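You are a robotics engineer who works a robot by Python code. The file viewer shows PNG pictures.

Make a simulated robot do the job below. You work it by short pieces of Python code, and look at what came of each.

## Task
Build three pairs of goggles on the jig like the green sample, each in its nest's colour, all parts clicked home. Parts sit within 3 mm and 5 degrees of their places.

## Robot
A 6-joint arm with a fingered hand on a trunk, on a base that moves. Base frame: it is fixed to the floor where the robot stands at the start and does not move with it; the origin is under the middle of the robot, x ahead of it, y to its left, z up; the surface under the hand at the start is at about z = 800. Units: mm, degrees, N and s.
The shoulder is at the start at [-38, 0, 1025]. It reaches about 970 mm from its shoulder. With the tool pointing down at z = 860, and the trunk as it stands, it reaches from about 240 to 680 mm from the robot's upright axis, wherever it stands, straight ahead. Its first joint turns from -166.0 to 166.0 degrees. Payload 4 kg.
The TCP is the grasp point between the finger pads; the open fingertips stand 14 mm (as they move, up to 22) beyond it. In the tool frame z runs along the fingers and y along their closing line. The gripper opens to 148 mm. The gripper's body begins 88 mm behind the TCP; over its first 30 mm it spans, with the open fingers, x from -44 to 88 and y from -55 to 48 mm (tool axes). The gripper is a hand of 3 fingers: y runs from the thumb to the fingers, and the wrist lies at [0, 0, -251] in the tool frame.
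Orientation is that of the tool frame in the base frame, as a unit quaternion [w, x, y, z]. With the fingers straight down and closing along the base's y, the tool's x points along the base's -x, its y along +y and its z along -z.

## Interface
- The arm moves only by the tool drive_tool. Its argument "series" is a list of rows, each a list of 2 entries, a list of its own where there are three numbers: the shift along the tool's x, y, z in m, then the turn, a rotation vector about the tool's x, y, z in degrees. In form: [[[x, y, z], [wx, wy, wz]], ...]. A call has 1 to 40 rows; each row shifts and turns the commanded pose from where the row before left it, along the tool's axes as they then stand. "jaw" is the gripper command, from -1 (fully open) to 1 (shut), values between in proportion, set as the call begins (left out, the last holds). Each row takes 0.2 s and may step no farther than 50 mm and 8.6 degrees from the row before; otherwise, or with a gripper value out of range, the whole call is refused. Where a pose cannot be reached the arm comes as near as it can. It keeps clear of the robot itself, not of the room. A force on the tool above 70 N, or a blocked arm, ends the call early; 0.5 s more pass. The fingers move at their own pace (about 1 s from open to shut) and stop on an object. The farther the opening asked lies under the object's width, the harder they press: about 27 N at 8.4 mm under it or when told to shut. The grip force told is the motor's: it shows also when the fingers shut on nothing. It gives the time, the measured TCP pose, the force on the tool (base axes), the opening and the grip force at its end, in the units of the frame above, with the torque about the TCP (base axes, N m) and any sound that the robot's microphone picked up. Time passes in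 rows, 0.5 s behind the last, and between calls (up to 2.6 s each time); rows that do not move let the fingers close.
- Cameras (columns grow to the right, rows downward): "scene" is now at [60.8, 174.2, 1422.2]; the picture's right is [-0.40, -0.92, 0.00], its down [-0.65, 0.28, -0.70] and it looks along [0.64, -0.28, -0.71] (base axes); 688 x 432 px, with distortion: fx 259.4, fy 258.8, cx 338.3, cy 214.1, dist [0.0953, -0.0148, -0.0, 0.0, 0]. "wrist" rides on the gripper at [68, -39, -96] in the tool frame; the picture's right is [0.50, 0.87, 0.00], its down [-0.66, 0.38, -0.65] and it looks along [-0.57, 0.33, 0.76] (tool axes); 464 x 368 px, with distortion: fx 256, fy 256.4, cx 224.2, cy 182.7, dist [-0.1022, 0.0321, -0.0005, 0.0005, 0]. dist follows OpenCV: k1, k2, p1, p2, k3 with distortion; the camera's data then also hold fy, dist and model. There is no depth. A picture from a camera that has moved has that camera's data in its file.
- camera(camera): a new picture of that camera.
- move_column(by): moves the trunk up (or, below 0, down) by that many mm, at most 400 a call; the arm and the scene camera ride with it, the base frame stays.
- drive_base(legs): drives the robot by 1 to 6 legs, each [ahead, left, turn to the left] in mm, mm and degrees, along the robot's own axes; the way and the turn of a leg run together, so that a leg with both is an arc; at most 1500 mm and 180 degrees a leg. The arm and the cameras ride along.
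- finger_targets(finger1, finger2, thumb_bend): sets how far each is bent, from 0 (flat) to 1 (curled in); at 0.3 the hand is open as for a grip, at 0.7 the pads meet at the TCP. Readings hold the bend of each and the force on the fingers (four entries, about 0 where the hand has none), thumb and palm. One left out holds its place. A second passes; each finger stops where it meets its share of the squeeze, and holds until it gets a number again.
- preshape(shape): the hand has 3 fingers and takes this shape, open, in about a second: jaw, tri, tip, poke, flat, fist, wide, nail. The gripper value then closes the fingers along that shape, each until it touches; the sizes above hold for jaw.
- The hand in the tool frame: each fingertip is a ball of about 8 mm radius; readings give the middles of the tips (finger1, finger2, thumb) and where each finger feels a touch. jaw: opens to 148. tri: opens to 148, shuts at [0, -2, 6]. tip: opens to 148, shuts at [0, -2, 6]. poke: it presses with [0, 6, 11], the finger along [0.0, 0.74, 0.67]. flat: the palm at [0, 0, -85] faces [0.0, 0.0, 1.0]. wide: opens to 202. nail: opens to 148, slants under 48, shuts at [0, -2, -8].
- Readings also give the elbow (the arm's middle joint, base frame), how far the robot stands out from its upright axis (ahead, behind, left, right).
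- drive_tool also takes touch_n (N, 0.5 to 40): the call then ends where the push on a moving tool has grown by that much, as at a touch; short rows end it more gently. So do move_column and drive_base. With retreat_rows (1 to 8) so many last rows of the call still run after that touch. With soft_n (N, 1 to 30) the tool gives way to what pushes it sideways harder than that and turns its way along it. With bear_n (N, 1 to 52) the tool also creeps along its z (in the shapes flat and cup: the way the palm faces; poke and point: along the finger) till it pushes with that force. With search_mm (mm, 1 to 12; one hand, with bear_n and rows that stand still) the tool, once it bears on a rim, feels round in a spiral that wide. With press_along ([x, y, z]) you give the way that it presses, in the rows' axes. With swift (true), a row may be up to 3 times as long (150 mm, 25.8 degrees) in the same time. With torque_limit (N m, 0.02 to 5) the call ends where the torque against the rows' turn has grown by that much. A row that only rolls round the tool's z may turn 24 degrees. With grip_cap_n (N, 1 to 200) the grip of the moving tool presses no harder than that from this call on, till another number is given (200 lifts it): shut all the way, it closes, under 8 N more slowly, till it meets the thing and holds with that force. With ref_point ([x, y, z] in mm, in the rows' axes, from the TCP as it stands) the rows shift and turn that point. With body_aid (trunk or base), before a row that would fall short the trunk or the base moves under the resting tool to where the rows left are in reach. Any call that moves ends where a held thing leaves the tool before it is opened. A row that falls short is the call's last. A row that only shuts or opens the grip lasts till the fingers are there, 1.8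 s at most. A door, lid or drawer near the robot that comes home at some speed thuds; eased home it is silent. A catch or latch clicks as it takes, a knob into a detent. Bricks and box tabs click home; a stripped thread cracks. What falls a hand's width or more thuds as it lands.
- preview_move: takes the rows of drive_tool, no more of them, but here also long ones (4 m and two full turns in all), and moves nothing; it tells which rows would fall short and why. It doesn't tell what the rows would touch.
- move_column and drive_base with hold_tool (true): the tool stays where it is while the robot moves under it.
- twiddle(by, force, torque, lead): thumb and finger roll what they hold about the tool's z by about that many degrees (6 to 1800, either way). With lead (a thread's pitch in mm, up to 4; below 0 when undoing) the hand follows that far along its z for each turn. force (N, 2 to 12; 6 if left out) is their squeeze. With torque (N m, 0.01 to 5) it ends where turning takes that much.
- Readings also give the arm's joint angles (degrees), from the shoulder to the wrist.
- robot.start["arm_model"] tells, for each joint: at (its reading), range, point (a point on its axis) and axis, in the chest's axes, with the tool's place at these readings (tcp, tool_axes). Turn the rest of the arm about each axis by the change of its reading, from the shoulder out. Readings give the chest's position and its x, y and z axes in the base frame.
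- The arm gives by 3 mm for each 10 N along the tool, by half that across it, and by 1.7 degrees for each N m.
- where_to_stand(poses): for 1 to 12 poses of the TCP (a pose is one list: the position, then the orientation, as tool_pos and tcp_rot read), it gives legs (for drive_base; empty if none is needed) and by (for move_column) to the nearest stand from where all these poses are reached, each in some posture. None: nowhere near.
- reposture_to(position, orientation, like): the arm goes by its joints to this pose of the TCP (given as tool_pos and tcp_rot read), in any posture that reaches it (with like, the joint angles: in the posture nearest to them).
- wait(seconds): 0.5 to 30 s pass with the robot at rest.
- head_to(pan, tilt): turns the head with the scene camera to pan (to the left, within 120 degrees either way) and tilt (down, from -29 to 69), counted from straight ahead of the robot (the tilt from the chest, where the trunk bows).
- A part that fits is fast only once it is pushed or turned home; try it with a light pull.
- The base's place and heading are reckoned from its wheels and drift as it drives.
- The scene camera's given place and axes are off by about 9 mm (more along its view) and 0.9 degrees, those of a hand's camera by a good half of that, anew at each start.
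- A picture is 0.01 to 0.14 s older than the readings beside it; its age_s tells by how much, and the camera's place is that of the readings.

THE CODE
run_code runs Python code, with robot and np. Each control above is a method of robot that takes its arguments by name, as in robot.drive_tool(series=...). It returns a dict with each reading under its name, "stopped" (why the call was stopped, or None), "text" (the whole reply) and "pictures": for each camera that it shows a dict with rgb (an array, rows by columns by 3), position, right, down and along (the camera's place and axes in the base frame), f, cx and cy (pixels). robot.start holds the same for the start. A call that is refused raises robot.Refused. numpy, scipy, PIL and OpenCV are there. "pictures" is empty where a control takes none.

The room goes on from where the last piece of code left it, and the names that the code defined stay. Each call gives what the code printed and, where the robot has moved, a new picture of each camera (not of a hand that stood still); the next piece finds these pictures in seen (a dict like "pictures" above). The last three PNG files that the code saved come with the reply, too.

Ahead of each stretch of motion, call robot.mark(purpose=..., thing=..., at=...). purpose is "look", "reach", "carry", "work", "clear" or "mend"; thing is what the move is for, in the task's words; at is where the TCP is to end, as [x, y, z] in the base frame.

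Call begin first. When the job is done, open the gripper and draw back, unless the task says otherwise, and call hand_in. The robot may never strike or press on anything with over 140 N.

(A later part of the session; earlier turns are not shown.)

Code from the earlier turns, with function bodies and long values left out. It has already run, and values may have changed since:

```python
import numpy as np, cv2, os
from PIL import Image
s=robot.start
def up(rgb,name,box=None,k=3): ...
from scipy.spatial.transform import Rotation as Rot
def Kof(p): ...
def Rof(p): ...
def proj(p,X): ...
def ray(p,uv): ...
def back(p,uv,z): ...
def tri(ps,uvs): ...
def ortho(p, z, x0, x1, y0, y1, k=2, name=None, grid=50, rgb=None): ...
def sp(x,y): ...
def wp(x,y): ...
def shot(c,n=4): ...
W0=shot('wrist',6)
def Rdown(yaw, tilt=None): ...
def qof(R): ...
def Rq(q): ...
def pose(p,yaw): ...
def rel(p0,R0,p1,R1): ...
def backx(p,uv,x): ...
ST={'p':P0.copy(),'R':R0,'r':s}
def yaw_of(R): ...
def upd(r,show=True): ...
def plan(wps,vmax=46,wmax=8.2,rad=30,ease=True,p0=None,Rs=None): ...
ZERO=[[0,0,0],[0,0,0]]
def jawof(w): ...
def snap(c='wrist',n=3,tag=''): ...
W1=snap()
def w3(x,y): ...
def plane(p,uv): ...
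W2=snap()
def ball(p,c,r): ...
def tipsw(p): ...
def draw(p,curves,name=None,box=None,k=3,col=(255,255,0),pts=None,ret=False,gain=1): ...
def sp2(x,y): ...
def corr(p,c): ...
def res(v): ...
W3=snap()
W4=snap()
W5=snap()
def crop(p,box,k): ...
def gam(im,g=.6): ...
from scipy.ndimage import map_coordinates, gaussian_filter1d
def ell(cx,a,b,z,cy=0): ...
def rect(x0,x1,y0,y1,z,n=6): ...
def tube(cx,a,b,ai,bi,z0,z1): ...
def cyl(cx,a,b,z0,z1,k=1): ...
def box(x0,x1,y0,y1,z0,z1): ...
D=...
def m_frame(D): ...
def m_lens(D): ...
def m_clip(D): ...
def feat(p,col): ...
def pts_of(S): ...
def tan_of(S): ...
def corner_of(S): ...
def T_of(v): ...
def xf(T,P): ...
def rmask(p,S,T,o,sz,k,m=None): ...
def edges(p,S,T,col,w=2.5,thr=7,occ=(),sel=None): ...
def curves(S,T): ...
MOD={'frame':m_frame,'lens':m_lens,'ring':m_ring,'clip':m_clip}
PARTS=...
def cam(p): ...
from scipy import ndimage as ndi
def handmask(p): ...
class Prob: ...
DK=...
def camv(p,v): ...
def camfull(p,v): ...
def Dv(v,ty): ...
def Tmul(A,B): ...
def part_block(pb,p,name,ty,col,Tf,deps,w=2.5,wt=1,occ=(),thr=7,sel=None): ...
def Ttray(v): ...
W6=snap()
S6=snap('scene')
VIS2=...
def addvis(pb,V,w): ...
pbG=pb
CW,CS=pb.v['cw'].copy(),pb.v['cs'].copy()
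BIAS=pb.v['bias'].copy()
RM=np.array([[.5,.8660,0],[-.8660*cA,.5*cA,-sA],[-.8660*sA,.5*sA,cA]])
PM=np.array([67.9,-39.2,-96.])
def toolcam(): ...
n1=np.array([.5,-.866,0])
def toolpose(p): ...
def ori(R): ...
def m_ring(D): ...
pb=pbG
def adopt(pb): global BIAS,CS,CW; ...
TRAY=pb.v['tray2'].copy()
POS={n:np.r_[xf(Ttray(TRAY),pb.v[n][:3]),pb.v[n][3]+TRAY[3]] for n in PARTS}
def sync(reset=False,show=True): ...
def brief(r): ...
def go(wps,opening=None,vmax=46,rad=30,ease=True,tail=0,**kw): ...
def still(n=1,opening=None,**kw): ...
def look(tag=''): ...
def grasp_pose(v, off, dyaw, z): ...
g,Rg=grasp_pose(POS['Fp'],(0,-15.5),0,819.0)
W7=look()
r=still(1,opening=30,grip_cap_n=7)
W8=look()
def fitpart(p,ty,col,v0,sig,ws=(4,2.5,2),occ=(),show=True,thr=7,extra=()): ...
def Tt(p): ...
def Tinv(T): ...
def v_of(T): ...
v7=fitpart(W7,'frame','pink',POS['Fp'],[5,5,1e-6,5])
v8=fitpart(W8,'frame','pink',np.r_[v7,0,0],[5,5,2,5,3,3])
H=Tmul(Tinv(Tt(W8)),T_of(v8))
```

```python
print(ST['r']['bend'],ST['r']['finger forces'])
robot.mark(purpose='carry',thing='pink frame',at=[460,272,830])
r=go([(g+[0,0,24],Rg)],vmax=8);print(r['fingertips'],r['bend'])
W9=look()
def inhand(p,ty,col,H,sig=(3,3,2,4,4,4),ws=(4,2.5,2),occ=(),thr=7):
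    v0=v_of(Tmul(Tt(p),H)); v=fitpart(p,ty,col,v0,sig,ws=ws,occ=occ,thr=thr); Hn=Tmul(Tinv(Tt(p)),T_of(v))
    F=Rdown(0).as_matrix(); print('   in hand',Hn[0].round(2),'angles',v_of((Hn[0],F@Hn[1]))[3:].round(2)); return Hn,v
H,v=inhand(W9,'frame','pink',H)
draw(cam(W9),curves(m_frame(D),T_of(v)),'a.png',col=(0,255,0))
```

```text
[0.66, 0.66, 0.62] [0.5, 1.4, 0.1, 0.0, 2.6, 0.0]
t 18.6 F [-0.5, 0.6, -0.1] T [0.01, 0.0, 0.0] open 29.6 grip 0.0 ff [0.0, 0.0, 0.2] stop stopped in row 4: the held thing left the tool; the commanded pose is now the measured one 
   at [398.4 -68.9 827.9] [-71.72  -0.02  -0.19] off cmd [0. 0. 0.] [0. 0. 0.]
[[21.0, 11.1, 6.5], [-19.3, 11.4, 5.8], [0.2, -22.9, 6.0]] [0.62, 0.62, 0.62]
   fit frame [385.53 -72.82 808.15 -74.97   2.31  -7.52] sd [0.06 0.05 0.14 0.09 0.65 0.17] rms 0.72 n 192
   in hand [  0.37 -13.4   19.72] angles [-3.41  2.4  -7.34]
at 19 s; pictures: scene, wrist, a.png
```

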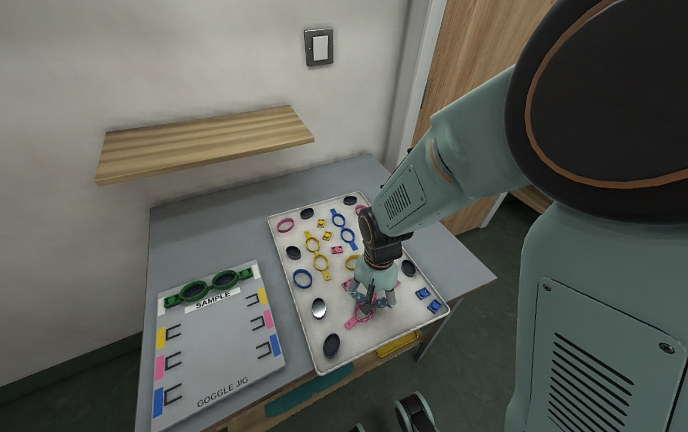

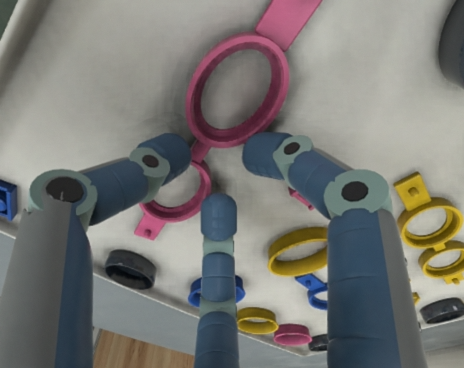

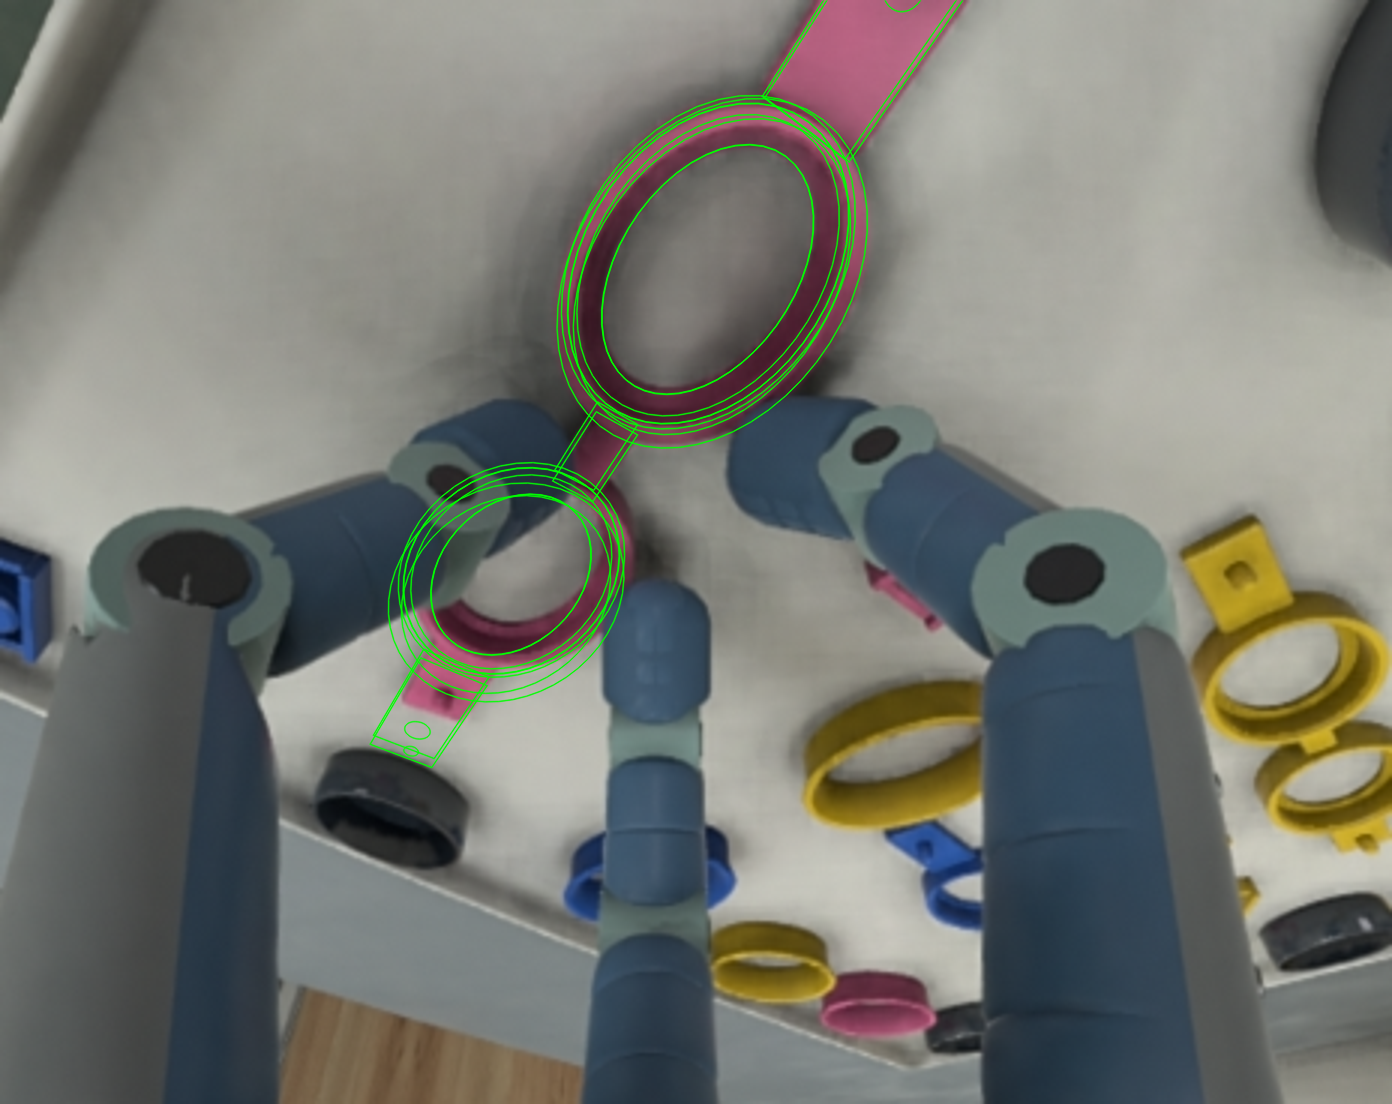

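```python
v=fitpart(W9,'frame','pink',np.r_[v8[:2],804.5,v8[3]],[5,5,1,5]);POS['Fp']=v
# frame x runs against tool x (Rdown), so the rim at tool +x is the frame's -x rim
g,Rg=grasp_pose(v,(-34,-2.8),0,818.4);print(g)
robot.mark(purpose='mend',thing='pink frame',at=list(g))
r=go([(ST['c']+[0,0,5],Rg),(g+[0,0,14],Rg),(g,Rg)],vmax=14,rad=8,opening=62)
W10=look();print(r['fingertips'])
v=fitpart(W10,'frame','pink',v,[5,5,1,5]);print(Tmul(Tinv(Tt(W10)),T_of(v))[0])
draw(cam(W10),curves(m_frame(D),T_of(v)),'a.png',col=(0,255,0))
```

```text
fit frame [386.37 -72.61 804.92 -73.09] sd [0.04 0.04 0.08 0.04] rms 0.28 n 236
[379.15681828 -39.26560038 818.4       ]
t 20.2 F [0.7, 0.7, 3.8] T [0.02, -0.1, 0.0] open 62.9 grip 0.0 ff [1.8, 1.5, 0.2] stop None {'touch': [[35.3, 18.9, 14.5], [-34.3, 18.6, 15.1], None]}
   at [378.7 -40.  818.4] [-73.31   0.1   -0.13] off cmd [-0.4 -0.7  0. ] [-0.22  0.1  -0.13]
[[34.3, 20.4, 6.4], [-34.4, 19.7, 6.1], [0.3, -37.9, 6.5]]
   fit frame [385.03 -73.25 804.47 -73.19] sd [0.05 0.06 0.07 0.03] rms 0.16 n 301
[-33.62201799  -3.51884548  14.04418377]
at 20 s; pictures: scene, wrist, a.png
```

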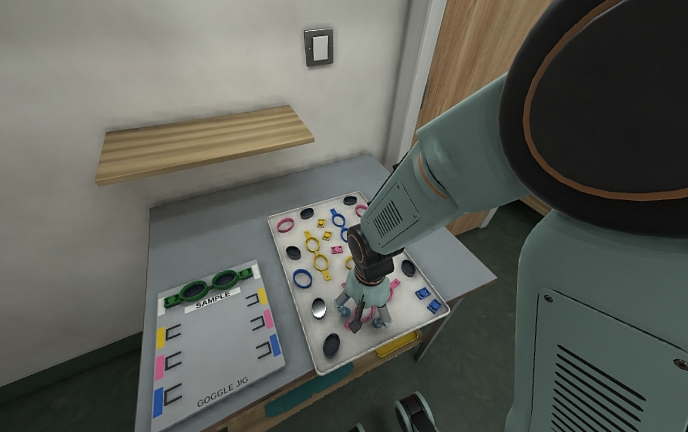

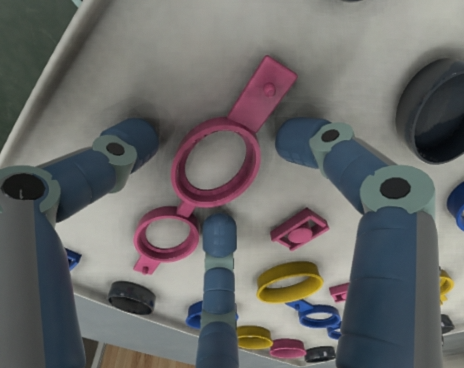

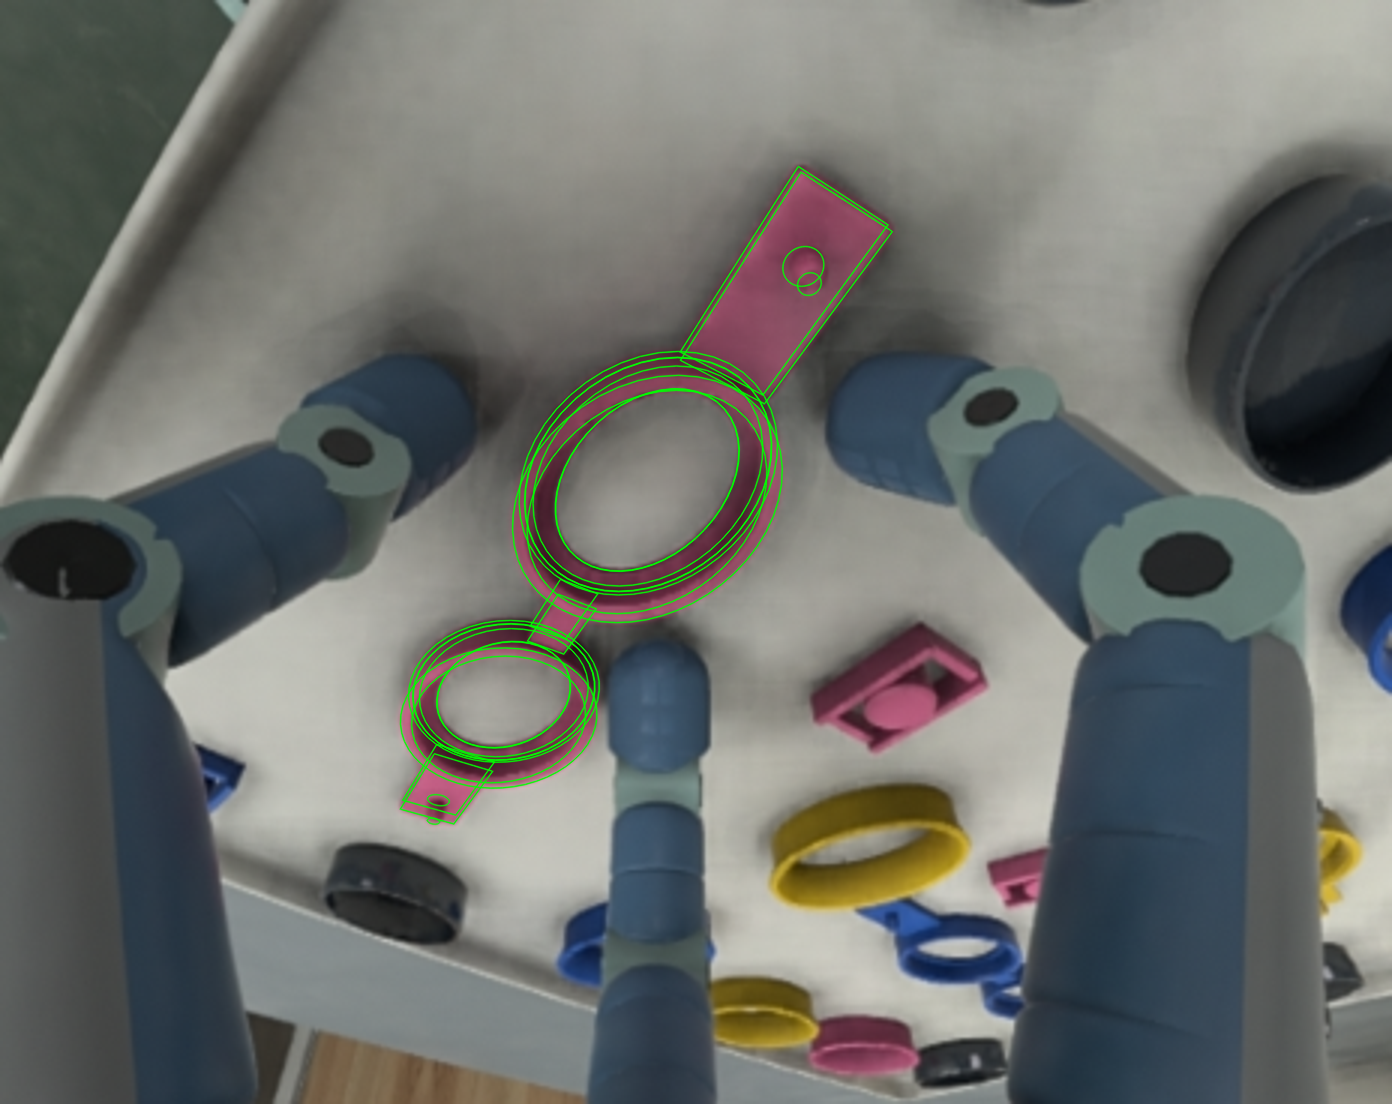

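```python
r=go([(ST['c']+[0,0,1.0],Rg)],opening=40,grip_cap_n=7,tail=3)
print(r['fingertips'],r['bend'],r['finger forces'])
W11=look()
H=Tmul(Tinv(Tt(W10)),T_of(v))
H,v=inhand(W11,'frame','pink',H)
draw(cam(W11),curves(m_frame(D),T_of(v)),'a.png',col=(0,255,0))
```

```text
t 21.3 F [-0.5, 0.4, 2.9] T [0.0, 0.01, -0.02] open 44.5 grip 5.7 ff [3.1, 2.9, 4.4] stop None {'mean force': [-0.23, -0.2, 1.15], 'touch': [[21.2, 10.1, 8.0], [-20.1, 9.5, 8.3], [1.0, -24.4, 8.6]]}
   at [380.7 -39.5 819.6] [-73.19   0.09  -0.16] off cmd [ 1.6 -0.3  0.2] [-0.1   0.09 -0.16]
[[23.5, 14.1, 4.5], [-22.5, 14.0, 4.7], [0.1, -29.1, 4.8]] [0.6, 0.6, 0.58] [3.1, 2.9, 0.0, 0.0, 4.4, 0.0]
   fit frame [386.19 -72.74 805.1  -72.53   0.18   0.06] sd [0.07 0.08 0.11 0.04 0.25 0.07] rms 0.16 n 282
   in hand [-33.33  -4.37  14.65] angles [0.66 0.14 0.24]
at 21 s; pictures: scene, wrist, a.png
```

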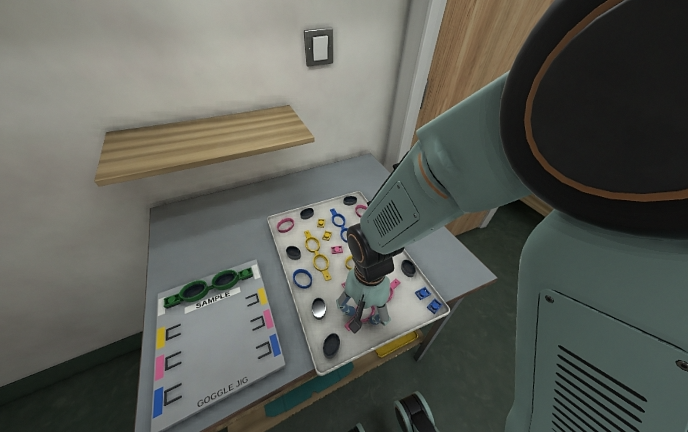

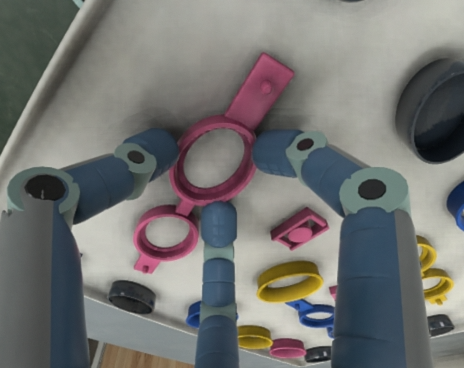

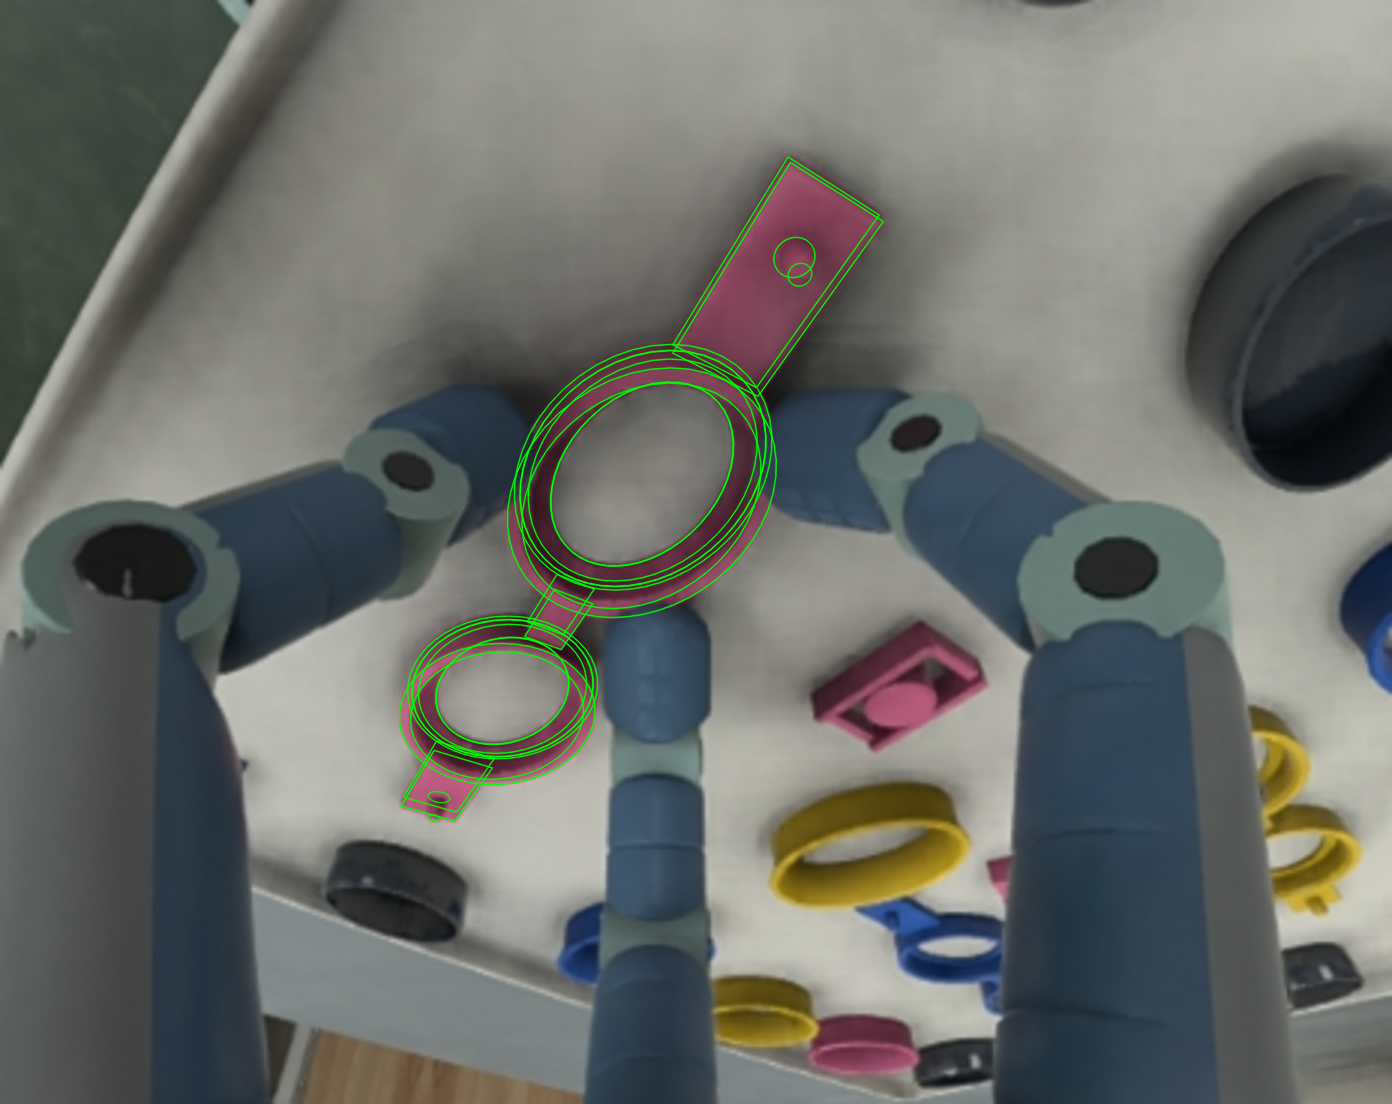

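```python
robot.mark(purpose='carry',thing='pink frame',at=[450,306,830])
r=go([(g+[0,0,24],Rg)],vmax=8);print(r['fingertips'],r['bend'])
W12=look()
H,v=inhand(W12,'frame','pink',H)
Image.fromarray(np.hstack([crop(W11,(130,100,310,260),4),crop(W12,(130,100,310,260),4)])).save('a.png')
```

```text
t 22.5 F [0.3, 0.7, 0.5] T [0.0, 0.02, -0.01] open 38.4 grip 0.0 ff [0.0, 0.1, 0.1] stop stopped in row 4: the held thing left the tool; the commanded pose is now the measured one 
   at [379.  -39.9 829.6] [-73.17   0.09  -0.18] off cmd [0. 0. 0.] [0. 0. 0.]
[[24.3, 14.3, 5.7], [-22.8, 13.7, 6.9], [0.1, -27.0, 6.4]] [0.6, 0.6, 0.6]
   fit frame [382.08 -70.96 817.21 -71.42   1.06   1.73] sd [0.1  0.11 0.21 0.09 0.59 0.18] rms 0.95 n 111
   in hand [-30.53  -6.06  12.44] angles [1.77 1.03 1.92]
at 22 s; pictures: scene, wrist, a.png
```

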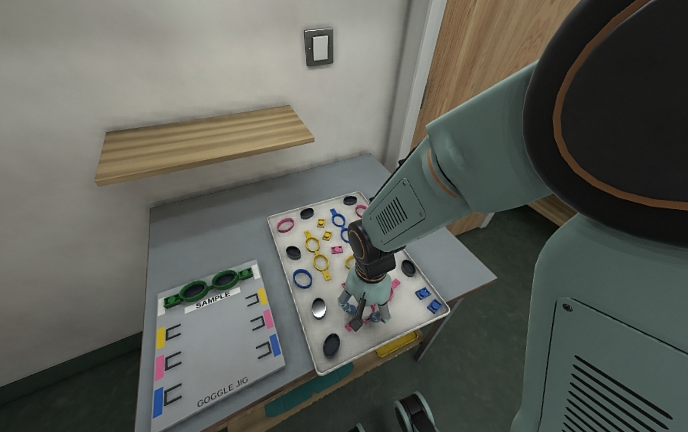

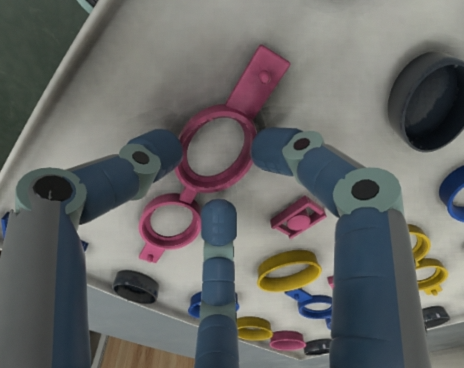

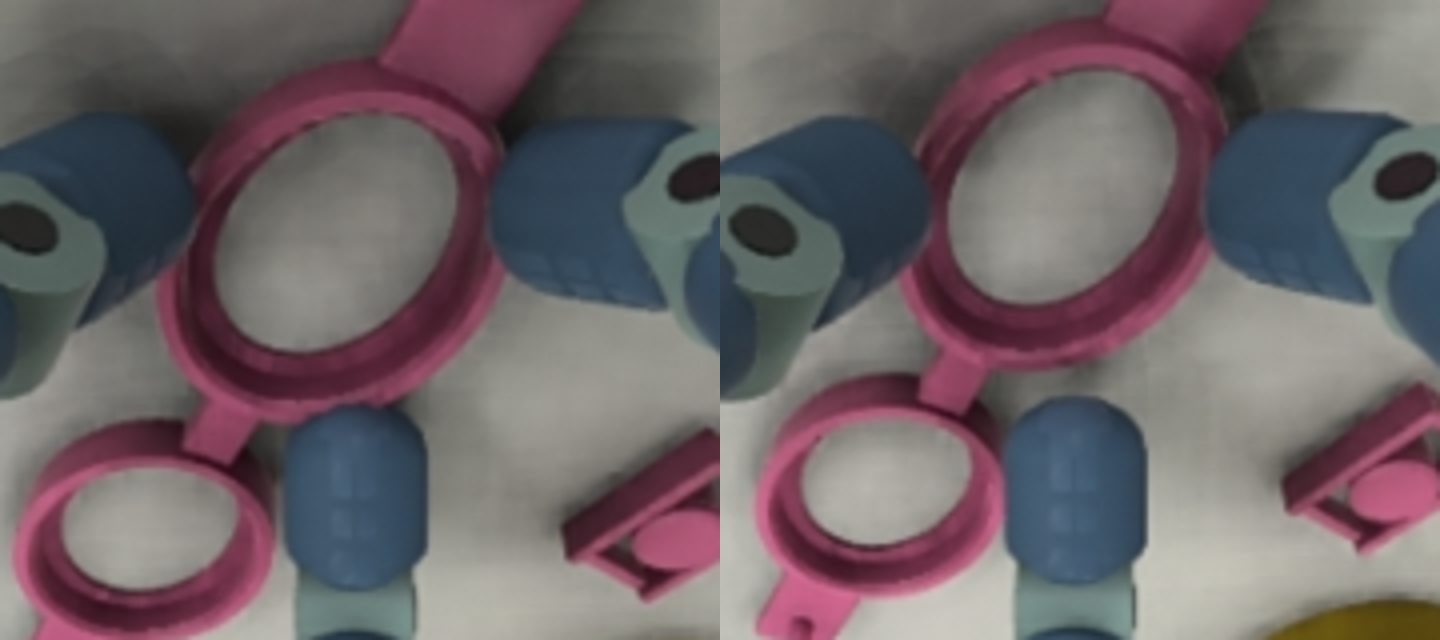

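```python
v=fitpart(W12,'frame','pink',np.r_[385.5,-73,804.6,-72.6],[5,5,1,5]);POS['Fp']=v
c11=cam(W11);T11=W11['q']+W11['qR'].apply(W11['tips'])
tch=W11['q']+W11['qR'].apply([[21.2,10.1,8.0],[-20.1,9.5,8.3],[1.0,-24.4,8.6]])
draw(c11,[ball(c11,c,8) for c in T11],'a.png',box=(120,100,320,270),k=7,col=(0,255,0),pts=np.vstack([T11,tch]),gain=1.5)
up(S6['rgb'],'b.png',(325,265,425,325),12)
```

```text
fit frame [384.98 -72.31 805.02 -71.92] sd [0.05 0.06 0.08 0.04] rms 0.17 n 290
at 22 s; pictures: a.png, b.png
```

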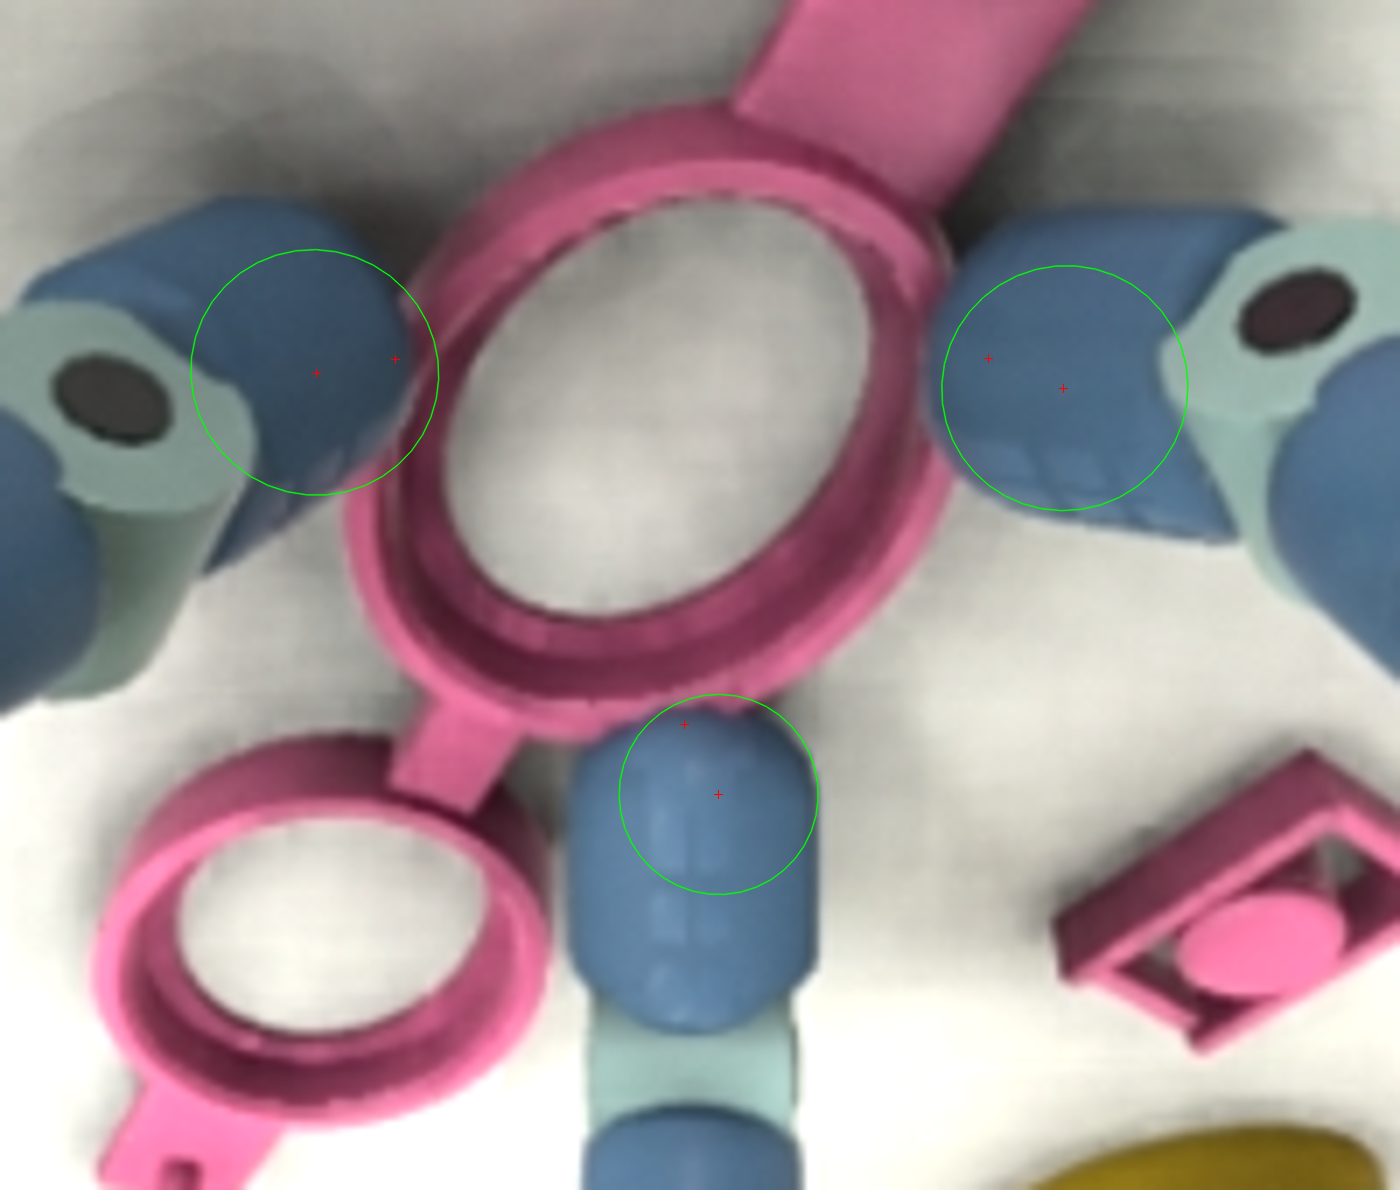

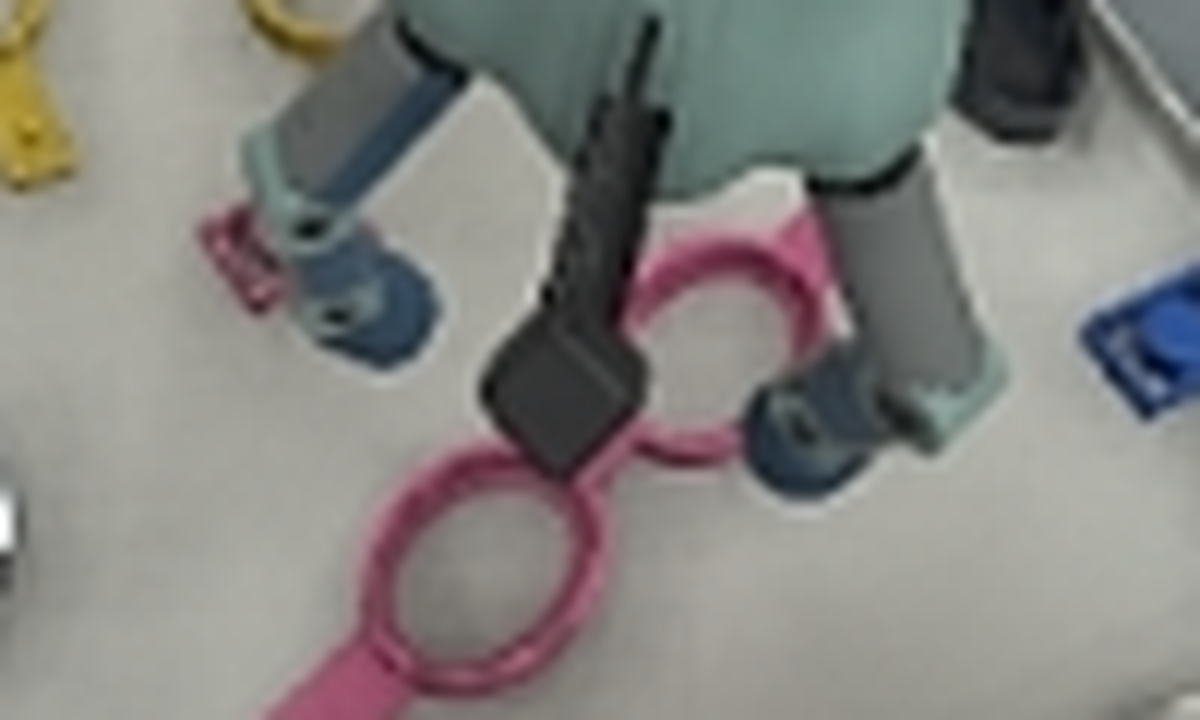

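```python
robot.mark(purpose='mend',thing='pink frame',at=list(g))
r=go([(g+[0,0,22],Rg)],vmax=14)
r=upd(robot.preshape(shape='nail'),False);brief(r);print(r['fingertips'],r['bend'])
r=still(1,opening=54);print(r['fingertips'],r['bend'])
W13=look()
c=cam(W13);draw(c,[ball(c,x,8) for x in W13['q']+W13['qR'].apply(W13['tips'])],'a.png',col=(0,255,0),gain=1.3)
```

```text
t 23.1 F [-0.2, 0.1, -1.4] T [0.03, 0.02, 0.01] open 38.5 grip 0.1 ff [0.0, 0.0, 0.0] stop None 
   at [379.4 -40.1 840.6] [-73.25   0.1   -0.19] off cmd [ 0.2 -0.9  0.2] [-0.16  0.1  -0.19]
t 24.0 F [-0.3, 0.0, -0.2] T [-0.02, -0.03, -0.03] open 138.5 grip 0.0 ff [0.0, 0.1, 0.0] stop None 
[[69.5, 40.0, 7.4], [-67.3, 37.8, 6.5], [-0.1, -79.1, 7.0]] [0.31, 0.33, 0.32]
t 26.6 F [-0.3, -0.7, 0.3] T [0.01, 0.05, 0.0] open 54.0 grip 0.2 ff [0.0, 0.0, 0.1] stop None {'mean force': [-0.04, 0.03, -0.14]}
   at [379.4 -40.1 840.2] [-73.25   0.05  -0.19] off cmd [ 0.2 -0.9 -0.2] [-0.16  0.05 -0.19]
[[30.5, 17.8, -4.7], [-30.3, 17.0, -4.9], [0.5, -34.5, -3.9]] [0.58, 0.58, 0.47]
at 27 s; pictures: scene, wrist, a.png
```

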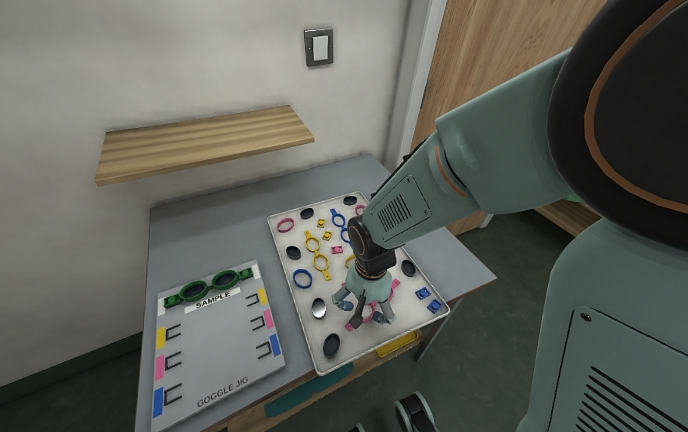

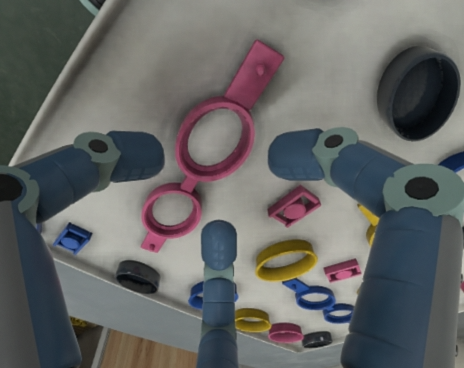

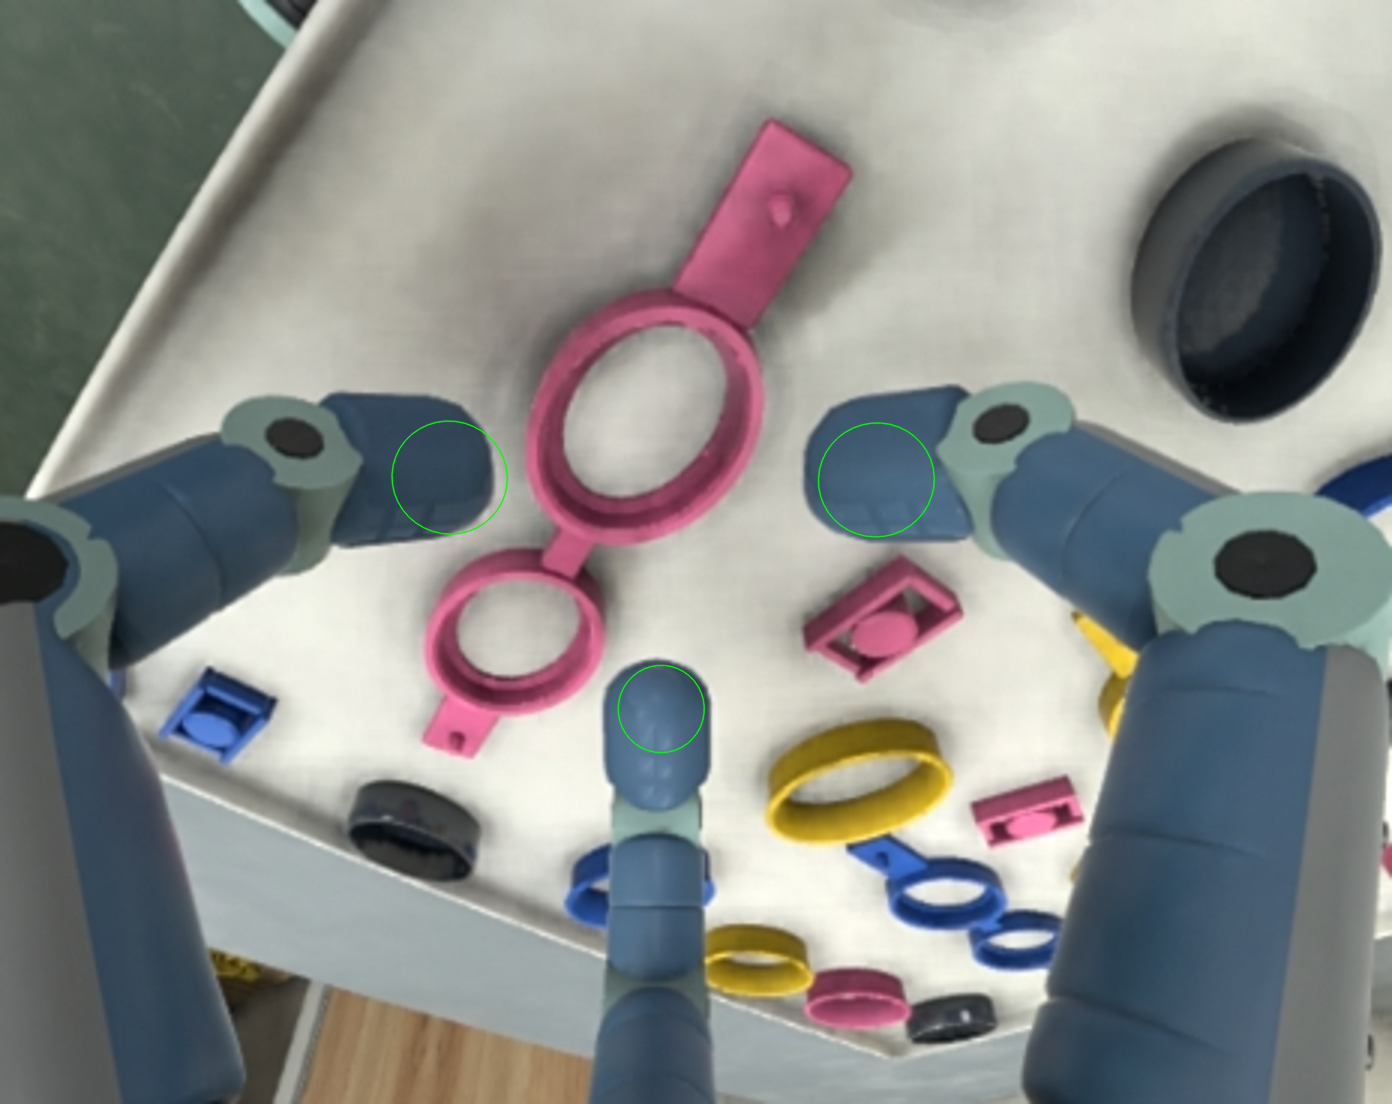

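```python
def pin(p,uv,R=9):
    I=np.asarray(p['rgb'],float); x,y=int(round(uv[0])),int(round(uv[1]))
    x0=max(x-R,0);sub=I[y-R:y+R+1,x0:x+R+1,1]; lo=np.percentile(sub,8);hi=np.percentile(sub,80)
    m=np.clip((hi-sub)/(hi-lo),0,1);l,_=ndi.label(m>.6);mm=ndi.binary_dilation(l==l[R,x-x0],iterations=1)
    cy,cx=ndi.center_of_mass(m*mm);return np.array([x0+cx,y-R+cy])
PINS=[]
for p,a,b,R_ in((W0,(1216,332),(68,337),15),(W1,(1109,369),(228,405),13),(W2,(1026,393),(307,434),12),(W6,(1005,399),(331,441),12),(W7,(985,405),(345,447),12),(W9,(874,444),(452,482),11),(W13,(1001,423),(294,438),12),(W12,(906,432),(423,472),11)):
    PINS.append((pin(p,w3(*a),R_),pin(p,w3(*b),R_)))
def midcol(p,row):
    I=np.asarray(p['rgb'],float)[row-2:row+3].mean(0);f=I[:,2]-I[:,0]-I.mean(1)*.6;g=gaussian_filter1d(f,.8,order=1)
    def pk(g,a,b): j=a+np.argmax(g[a:b]);return j+.5*(g[j-1]-g[j+1])/(g[j-1]-2*g[j]+g[j+1])
    return (pk(g,192,212)+pk(-g,226,246))/2
MID=[(midcol(p,r),r,dep) for p,r,dep in((W0,275,185),(W0,310,160),(W0,355,135),(W1,255,165),(W1,300,150),(W1,355,130),(W2,240,155),(W2,300,140),(W2,355,125),(W6,238,152),(W6,355,125),(W7,236,150),(W10,236,150),(W13,245,140))]
print(np.round(MID,1).tolist())
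nM=np.array([.5,.8660,0])
def sym(v):
    q={k:W0[k] for k in('f','fy','cx','cy','dist')};q.update(position=PM,right=RM[0],down=RM[1],along=RM[2]);q=corr(q,v['cw']);out=[]
    for a,b in PINS:
        d1=ray(q,a)[0];d2=ray(q,b)[0];d2=d2-2*nM*(d2@nM);o2=q['position']-2*nM*(q['position']@nM)
        X=q['position']+d1*(10-q['position']@n1)/(d1@n1)  # on finger1's side face
        Y=o2+d2*(10-o2@n1)/(d2@n1); out+=[(X-Y)@np.array([.866,.5,0])*.5,(X-Y)[2]*.5]
    for u,r_,dep in MID:
        d=ray(q,[u,r_])[0];out.append((q['position']+d*dep/(d@q['along']))@nM*2)
    return np.array(out)
print(sym({'cw':CW}).round(1))
pb=pbG
for p in (W7,W10,W13): pb.add('p%d'%p['id'],np.zeros(6))
for k in pb.v:
    if k[0]=='p' and k[1:].isdigit(): pb.pr[k]=(np.zeros(6),np.array([.8,.8,.8,.1,.1,.1]))
VIS2+=[(W7,['Fp','L6','Y1','Y2','P2','Fy'],'tray2'),(W10,['L2','L6','Y1','Y2','P2'],'tray2'),(W13,['L2','L6','Y1','Y2','P2','Fb'],'tray2')]
for w,c in((2.5,.8),(2,.5)):
    pb.bl=[(sym,['cw'],1)];addvis(pb,VIS2,w);pb.solve(2,c=c);print(pb.rms,pb.n)
for k in pb.v:
    if k not in PARTS: print(k,pb.v[k].round(2),pb.sd[k].round(2))
print(sym(pb.v).round(1))
```

```text
[[219.0, 275.0, 185.0], [218.5, 310.0, 160.0], [217.1, 355.0, 135.0], [218.7, 255.0, 165.0], [218.2, 300.0, 150.0], [217.1, 355.0, 130.0], [216.5, 240.0, 155.0], [217.9, 300.0, 140.0], [216.8, 355.0, 125.0], [222.7, 238.0, 152.0], [216.9, 355.0, 125.0], [218.3, 236.0, 150.0], [219.1, 236.0, 150.0], [218.5, 245.0, 140.0]]
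[-1.1  0.6  2.3  1.7  2.2  2.3  2.4  2.4  2.   2.6  1.6  2.8 -0.4  1.4  1.7  2.9 -4.2 -4.  -4.5 -3.5 -3.7 -4.1 -5.5 -3.5 -4.1  2.1 -4.  -3.1 -2.1 -2.3]
0.2411806545183268 10602
0.23133170263175923 10854
cw [ 3.16 -5.89  0.84  0.74 -0.19 -0.06] [0.29 0.65 0.55 0.04 0.08 0.09]
cs [-2.54  5.86 12.12  0.17 -0.26 -0.  ] [1.21 1.32 1.16 0.08 0.1  0.1 ]
bias [ 0.37 -0.15  0.02 -0.33] [0.01 0.03 0.02 0.04]
dframe [33.88 27.38 20.38  7.32  6.52  0.05 90.04  7.53  2.73  3.85  4.81  2.48] [0.05 0.05 0.04 0.06 0.04 0.05 0.12 0.05 0.08 0.07 0.15 0.09]
dlens [23.71 16.77 12.99] [0.08 0.07 0.1 ]
dring [26.5  19.69  0.19 12.36  2.31  2.61] [0.07 0.06 0.06 0.07 0.07 0.13]
p1 [ 0.22  0.32 -1.03  0.07  0.11  0.12] [0.66 0.65 0.68 0.07 0.07 0.07]
p2 [-1.02  1.77  1.   -0.04 -0.09 -0.07] [0.47 0.41 0.42 0.04 0.05 0.05]
p4 [ 0.12 -0.22  0.2  -0.07  0.1   0.03] [0.48 0.4  0.37 0.05 0.07 0.06]
p6 [ 0.29 -1.2  -0.54  0.15  0.06  0.05] [0.48 0.37 0.4  0.05 0.07 0.06]
p10 [-0.22 -0.09 -0.22  0.05  0.1   0.08] [0.48 0.45 0.44 0.06 0.08 0.08]
p12 [-0.97 -0.21 -0.46 -0.02 -0.08 -0.14] [0.41 0.35 0.34 0.04 0.05 0.05]
p13 [-0.11 -0.27  0.43 -0.01  0.04 -0.01] [0.67 0.68 0.63 0.05 0.06 0.07]
tray [-140.55   -1.27    0.      0.49] [0.27 0.4  0.   0.06]
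tray2 [-140.64   -1.19    0.      0.43] [0.56 0.61 0.   0.06]
p14 [-0.77 -0.71  0.84 -0.09 -0.01 -0.1 ] [0.4  0.35 0.34 0.04 0.05 0.05]
p17 [ 1.23  0.4   0.13  0.02 -0.1   0.02] [0.42 0.36 0.35 0.04 0.06 0.05]
p20 [ 0.25 -0.58  0.04 -0.03 -0.08 -0.  ] [0.42 0.36 0.35 0.04 0.05 0.05]
[-0.1  0.2  3.3  1.2  3.3  1.8  3.5  1.9  3.1  2.   2.7  2.2  0.7  0.9  2.9  2.3 -0.3 -0.2 -0.9  0.1 -0.1 -0.6 -2.1 -0.  -0.7  5.5 -0.6  0.2  1.2  0.9]
at 27 s; pictures: none, as the robot has not moved
```

```python
PINS=[];MID=[m for m in MID if abs(m[0]-218)<1.4]
pb.bl=[(sym,['cw'],1)];addvis(pb,VIS2,2);pb.solve(2);adopt(pb);print(CW.round(2))
TRAY=pb.v['tray2'].copy();POS={n:np.r_[xf(Ttray(TRAY),pb.v[n][:3]),pb.v[n][3]+TRAY[3]] for n in PARTS}
v=fitpart(W13,'frame','pink',np.r_[385,-72.3,804.5,-72],[5,5,1,5]);POS['Fp']=v
def to_cmd(p,g,Rg):
    "target given in the world of picture p -> commanded pose"
    dy=yaw_of(Rg)-yaw_of(p['qR']); return ST['c']+(np.array(g)-p['q']),Rdown(yaw_of(ST['cR'])+dy)
g,Rg=grasp_pose(v,(-34,-2.8),0,v[2]+9);g,Rg=to_cmd(W13,g,Rg);print(g)
r=go([(g+[0,0,4],Rg)],vmax=14,opening=51,grip_cap_n=200);print(r['fingertips'])
r=go([(g+[0,0,-8],Rg)],vmax=2.5,ease=False,touch_n=2.5);print(r['fingertips'])
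W14=look()
v=fitpart(W14,'frame','pink',v,[5,5,1,5]);H=Tmul(Tinv(Tt(W14)),T_of(v));print(H[0])
up(W14['rgb']*1.3,'a.png',(110,90,340,290),6)
```

```text
[ 2.91 -6.15  0.66  0.74 -0.26  0.04]
   fit frame [385.55 -71.54 805.03 -71.59] sd [0.05 0.06 0.09 0.04] rms 0.17 n 308
[377.25335746 -37.51548359 814.19945831]
t 27.5 F [-0.6, 0.3, 0.9] T [-0.02, 0.0, 0.0] open 51.4 grip 0.0 ff [0.0, 0.0, 0.0] stop None 
   at [376.7 -37.8 817.7] [-71.35  -0.13  -0.26] off cmd [-0.5 -0.3 -0.5] [ 0.08 -0.13 -0.26]
[[28.9, 15.8, -6.0], [-28.7, 16.5, -6.4], [-0.1, -33.1, -5.7]]
t 28.8 F [0.4, 1.4, 1.4] T [0.03, -0.01, -0.02] open 50.9 grip 0.0 ff [1.9, 0.0, 0.1] stop None {'touch': [[25.2, 16.3, 2.4], None, None]}
   at [377.5 -38.2 806.6] [-71.41   0.04  -0.18] off cmd [ 0.2 -0.6  0.4] [ 0.02  0.04 -0.18]
[[28.9, 15.8, -6.0], [-28.7, 16.5, -6.4], [-0.3, -33.8, -5.7]]
   fit frame [386.07 -71.77 804.56 -71.63] sd [0.05 0.06 0.06 0.03] rms 0.24 n 283
[-34.59862539  -2.5661982    2.1555953 ]
at 29 s; pictures: scene, wrist, a.png
```

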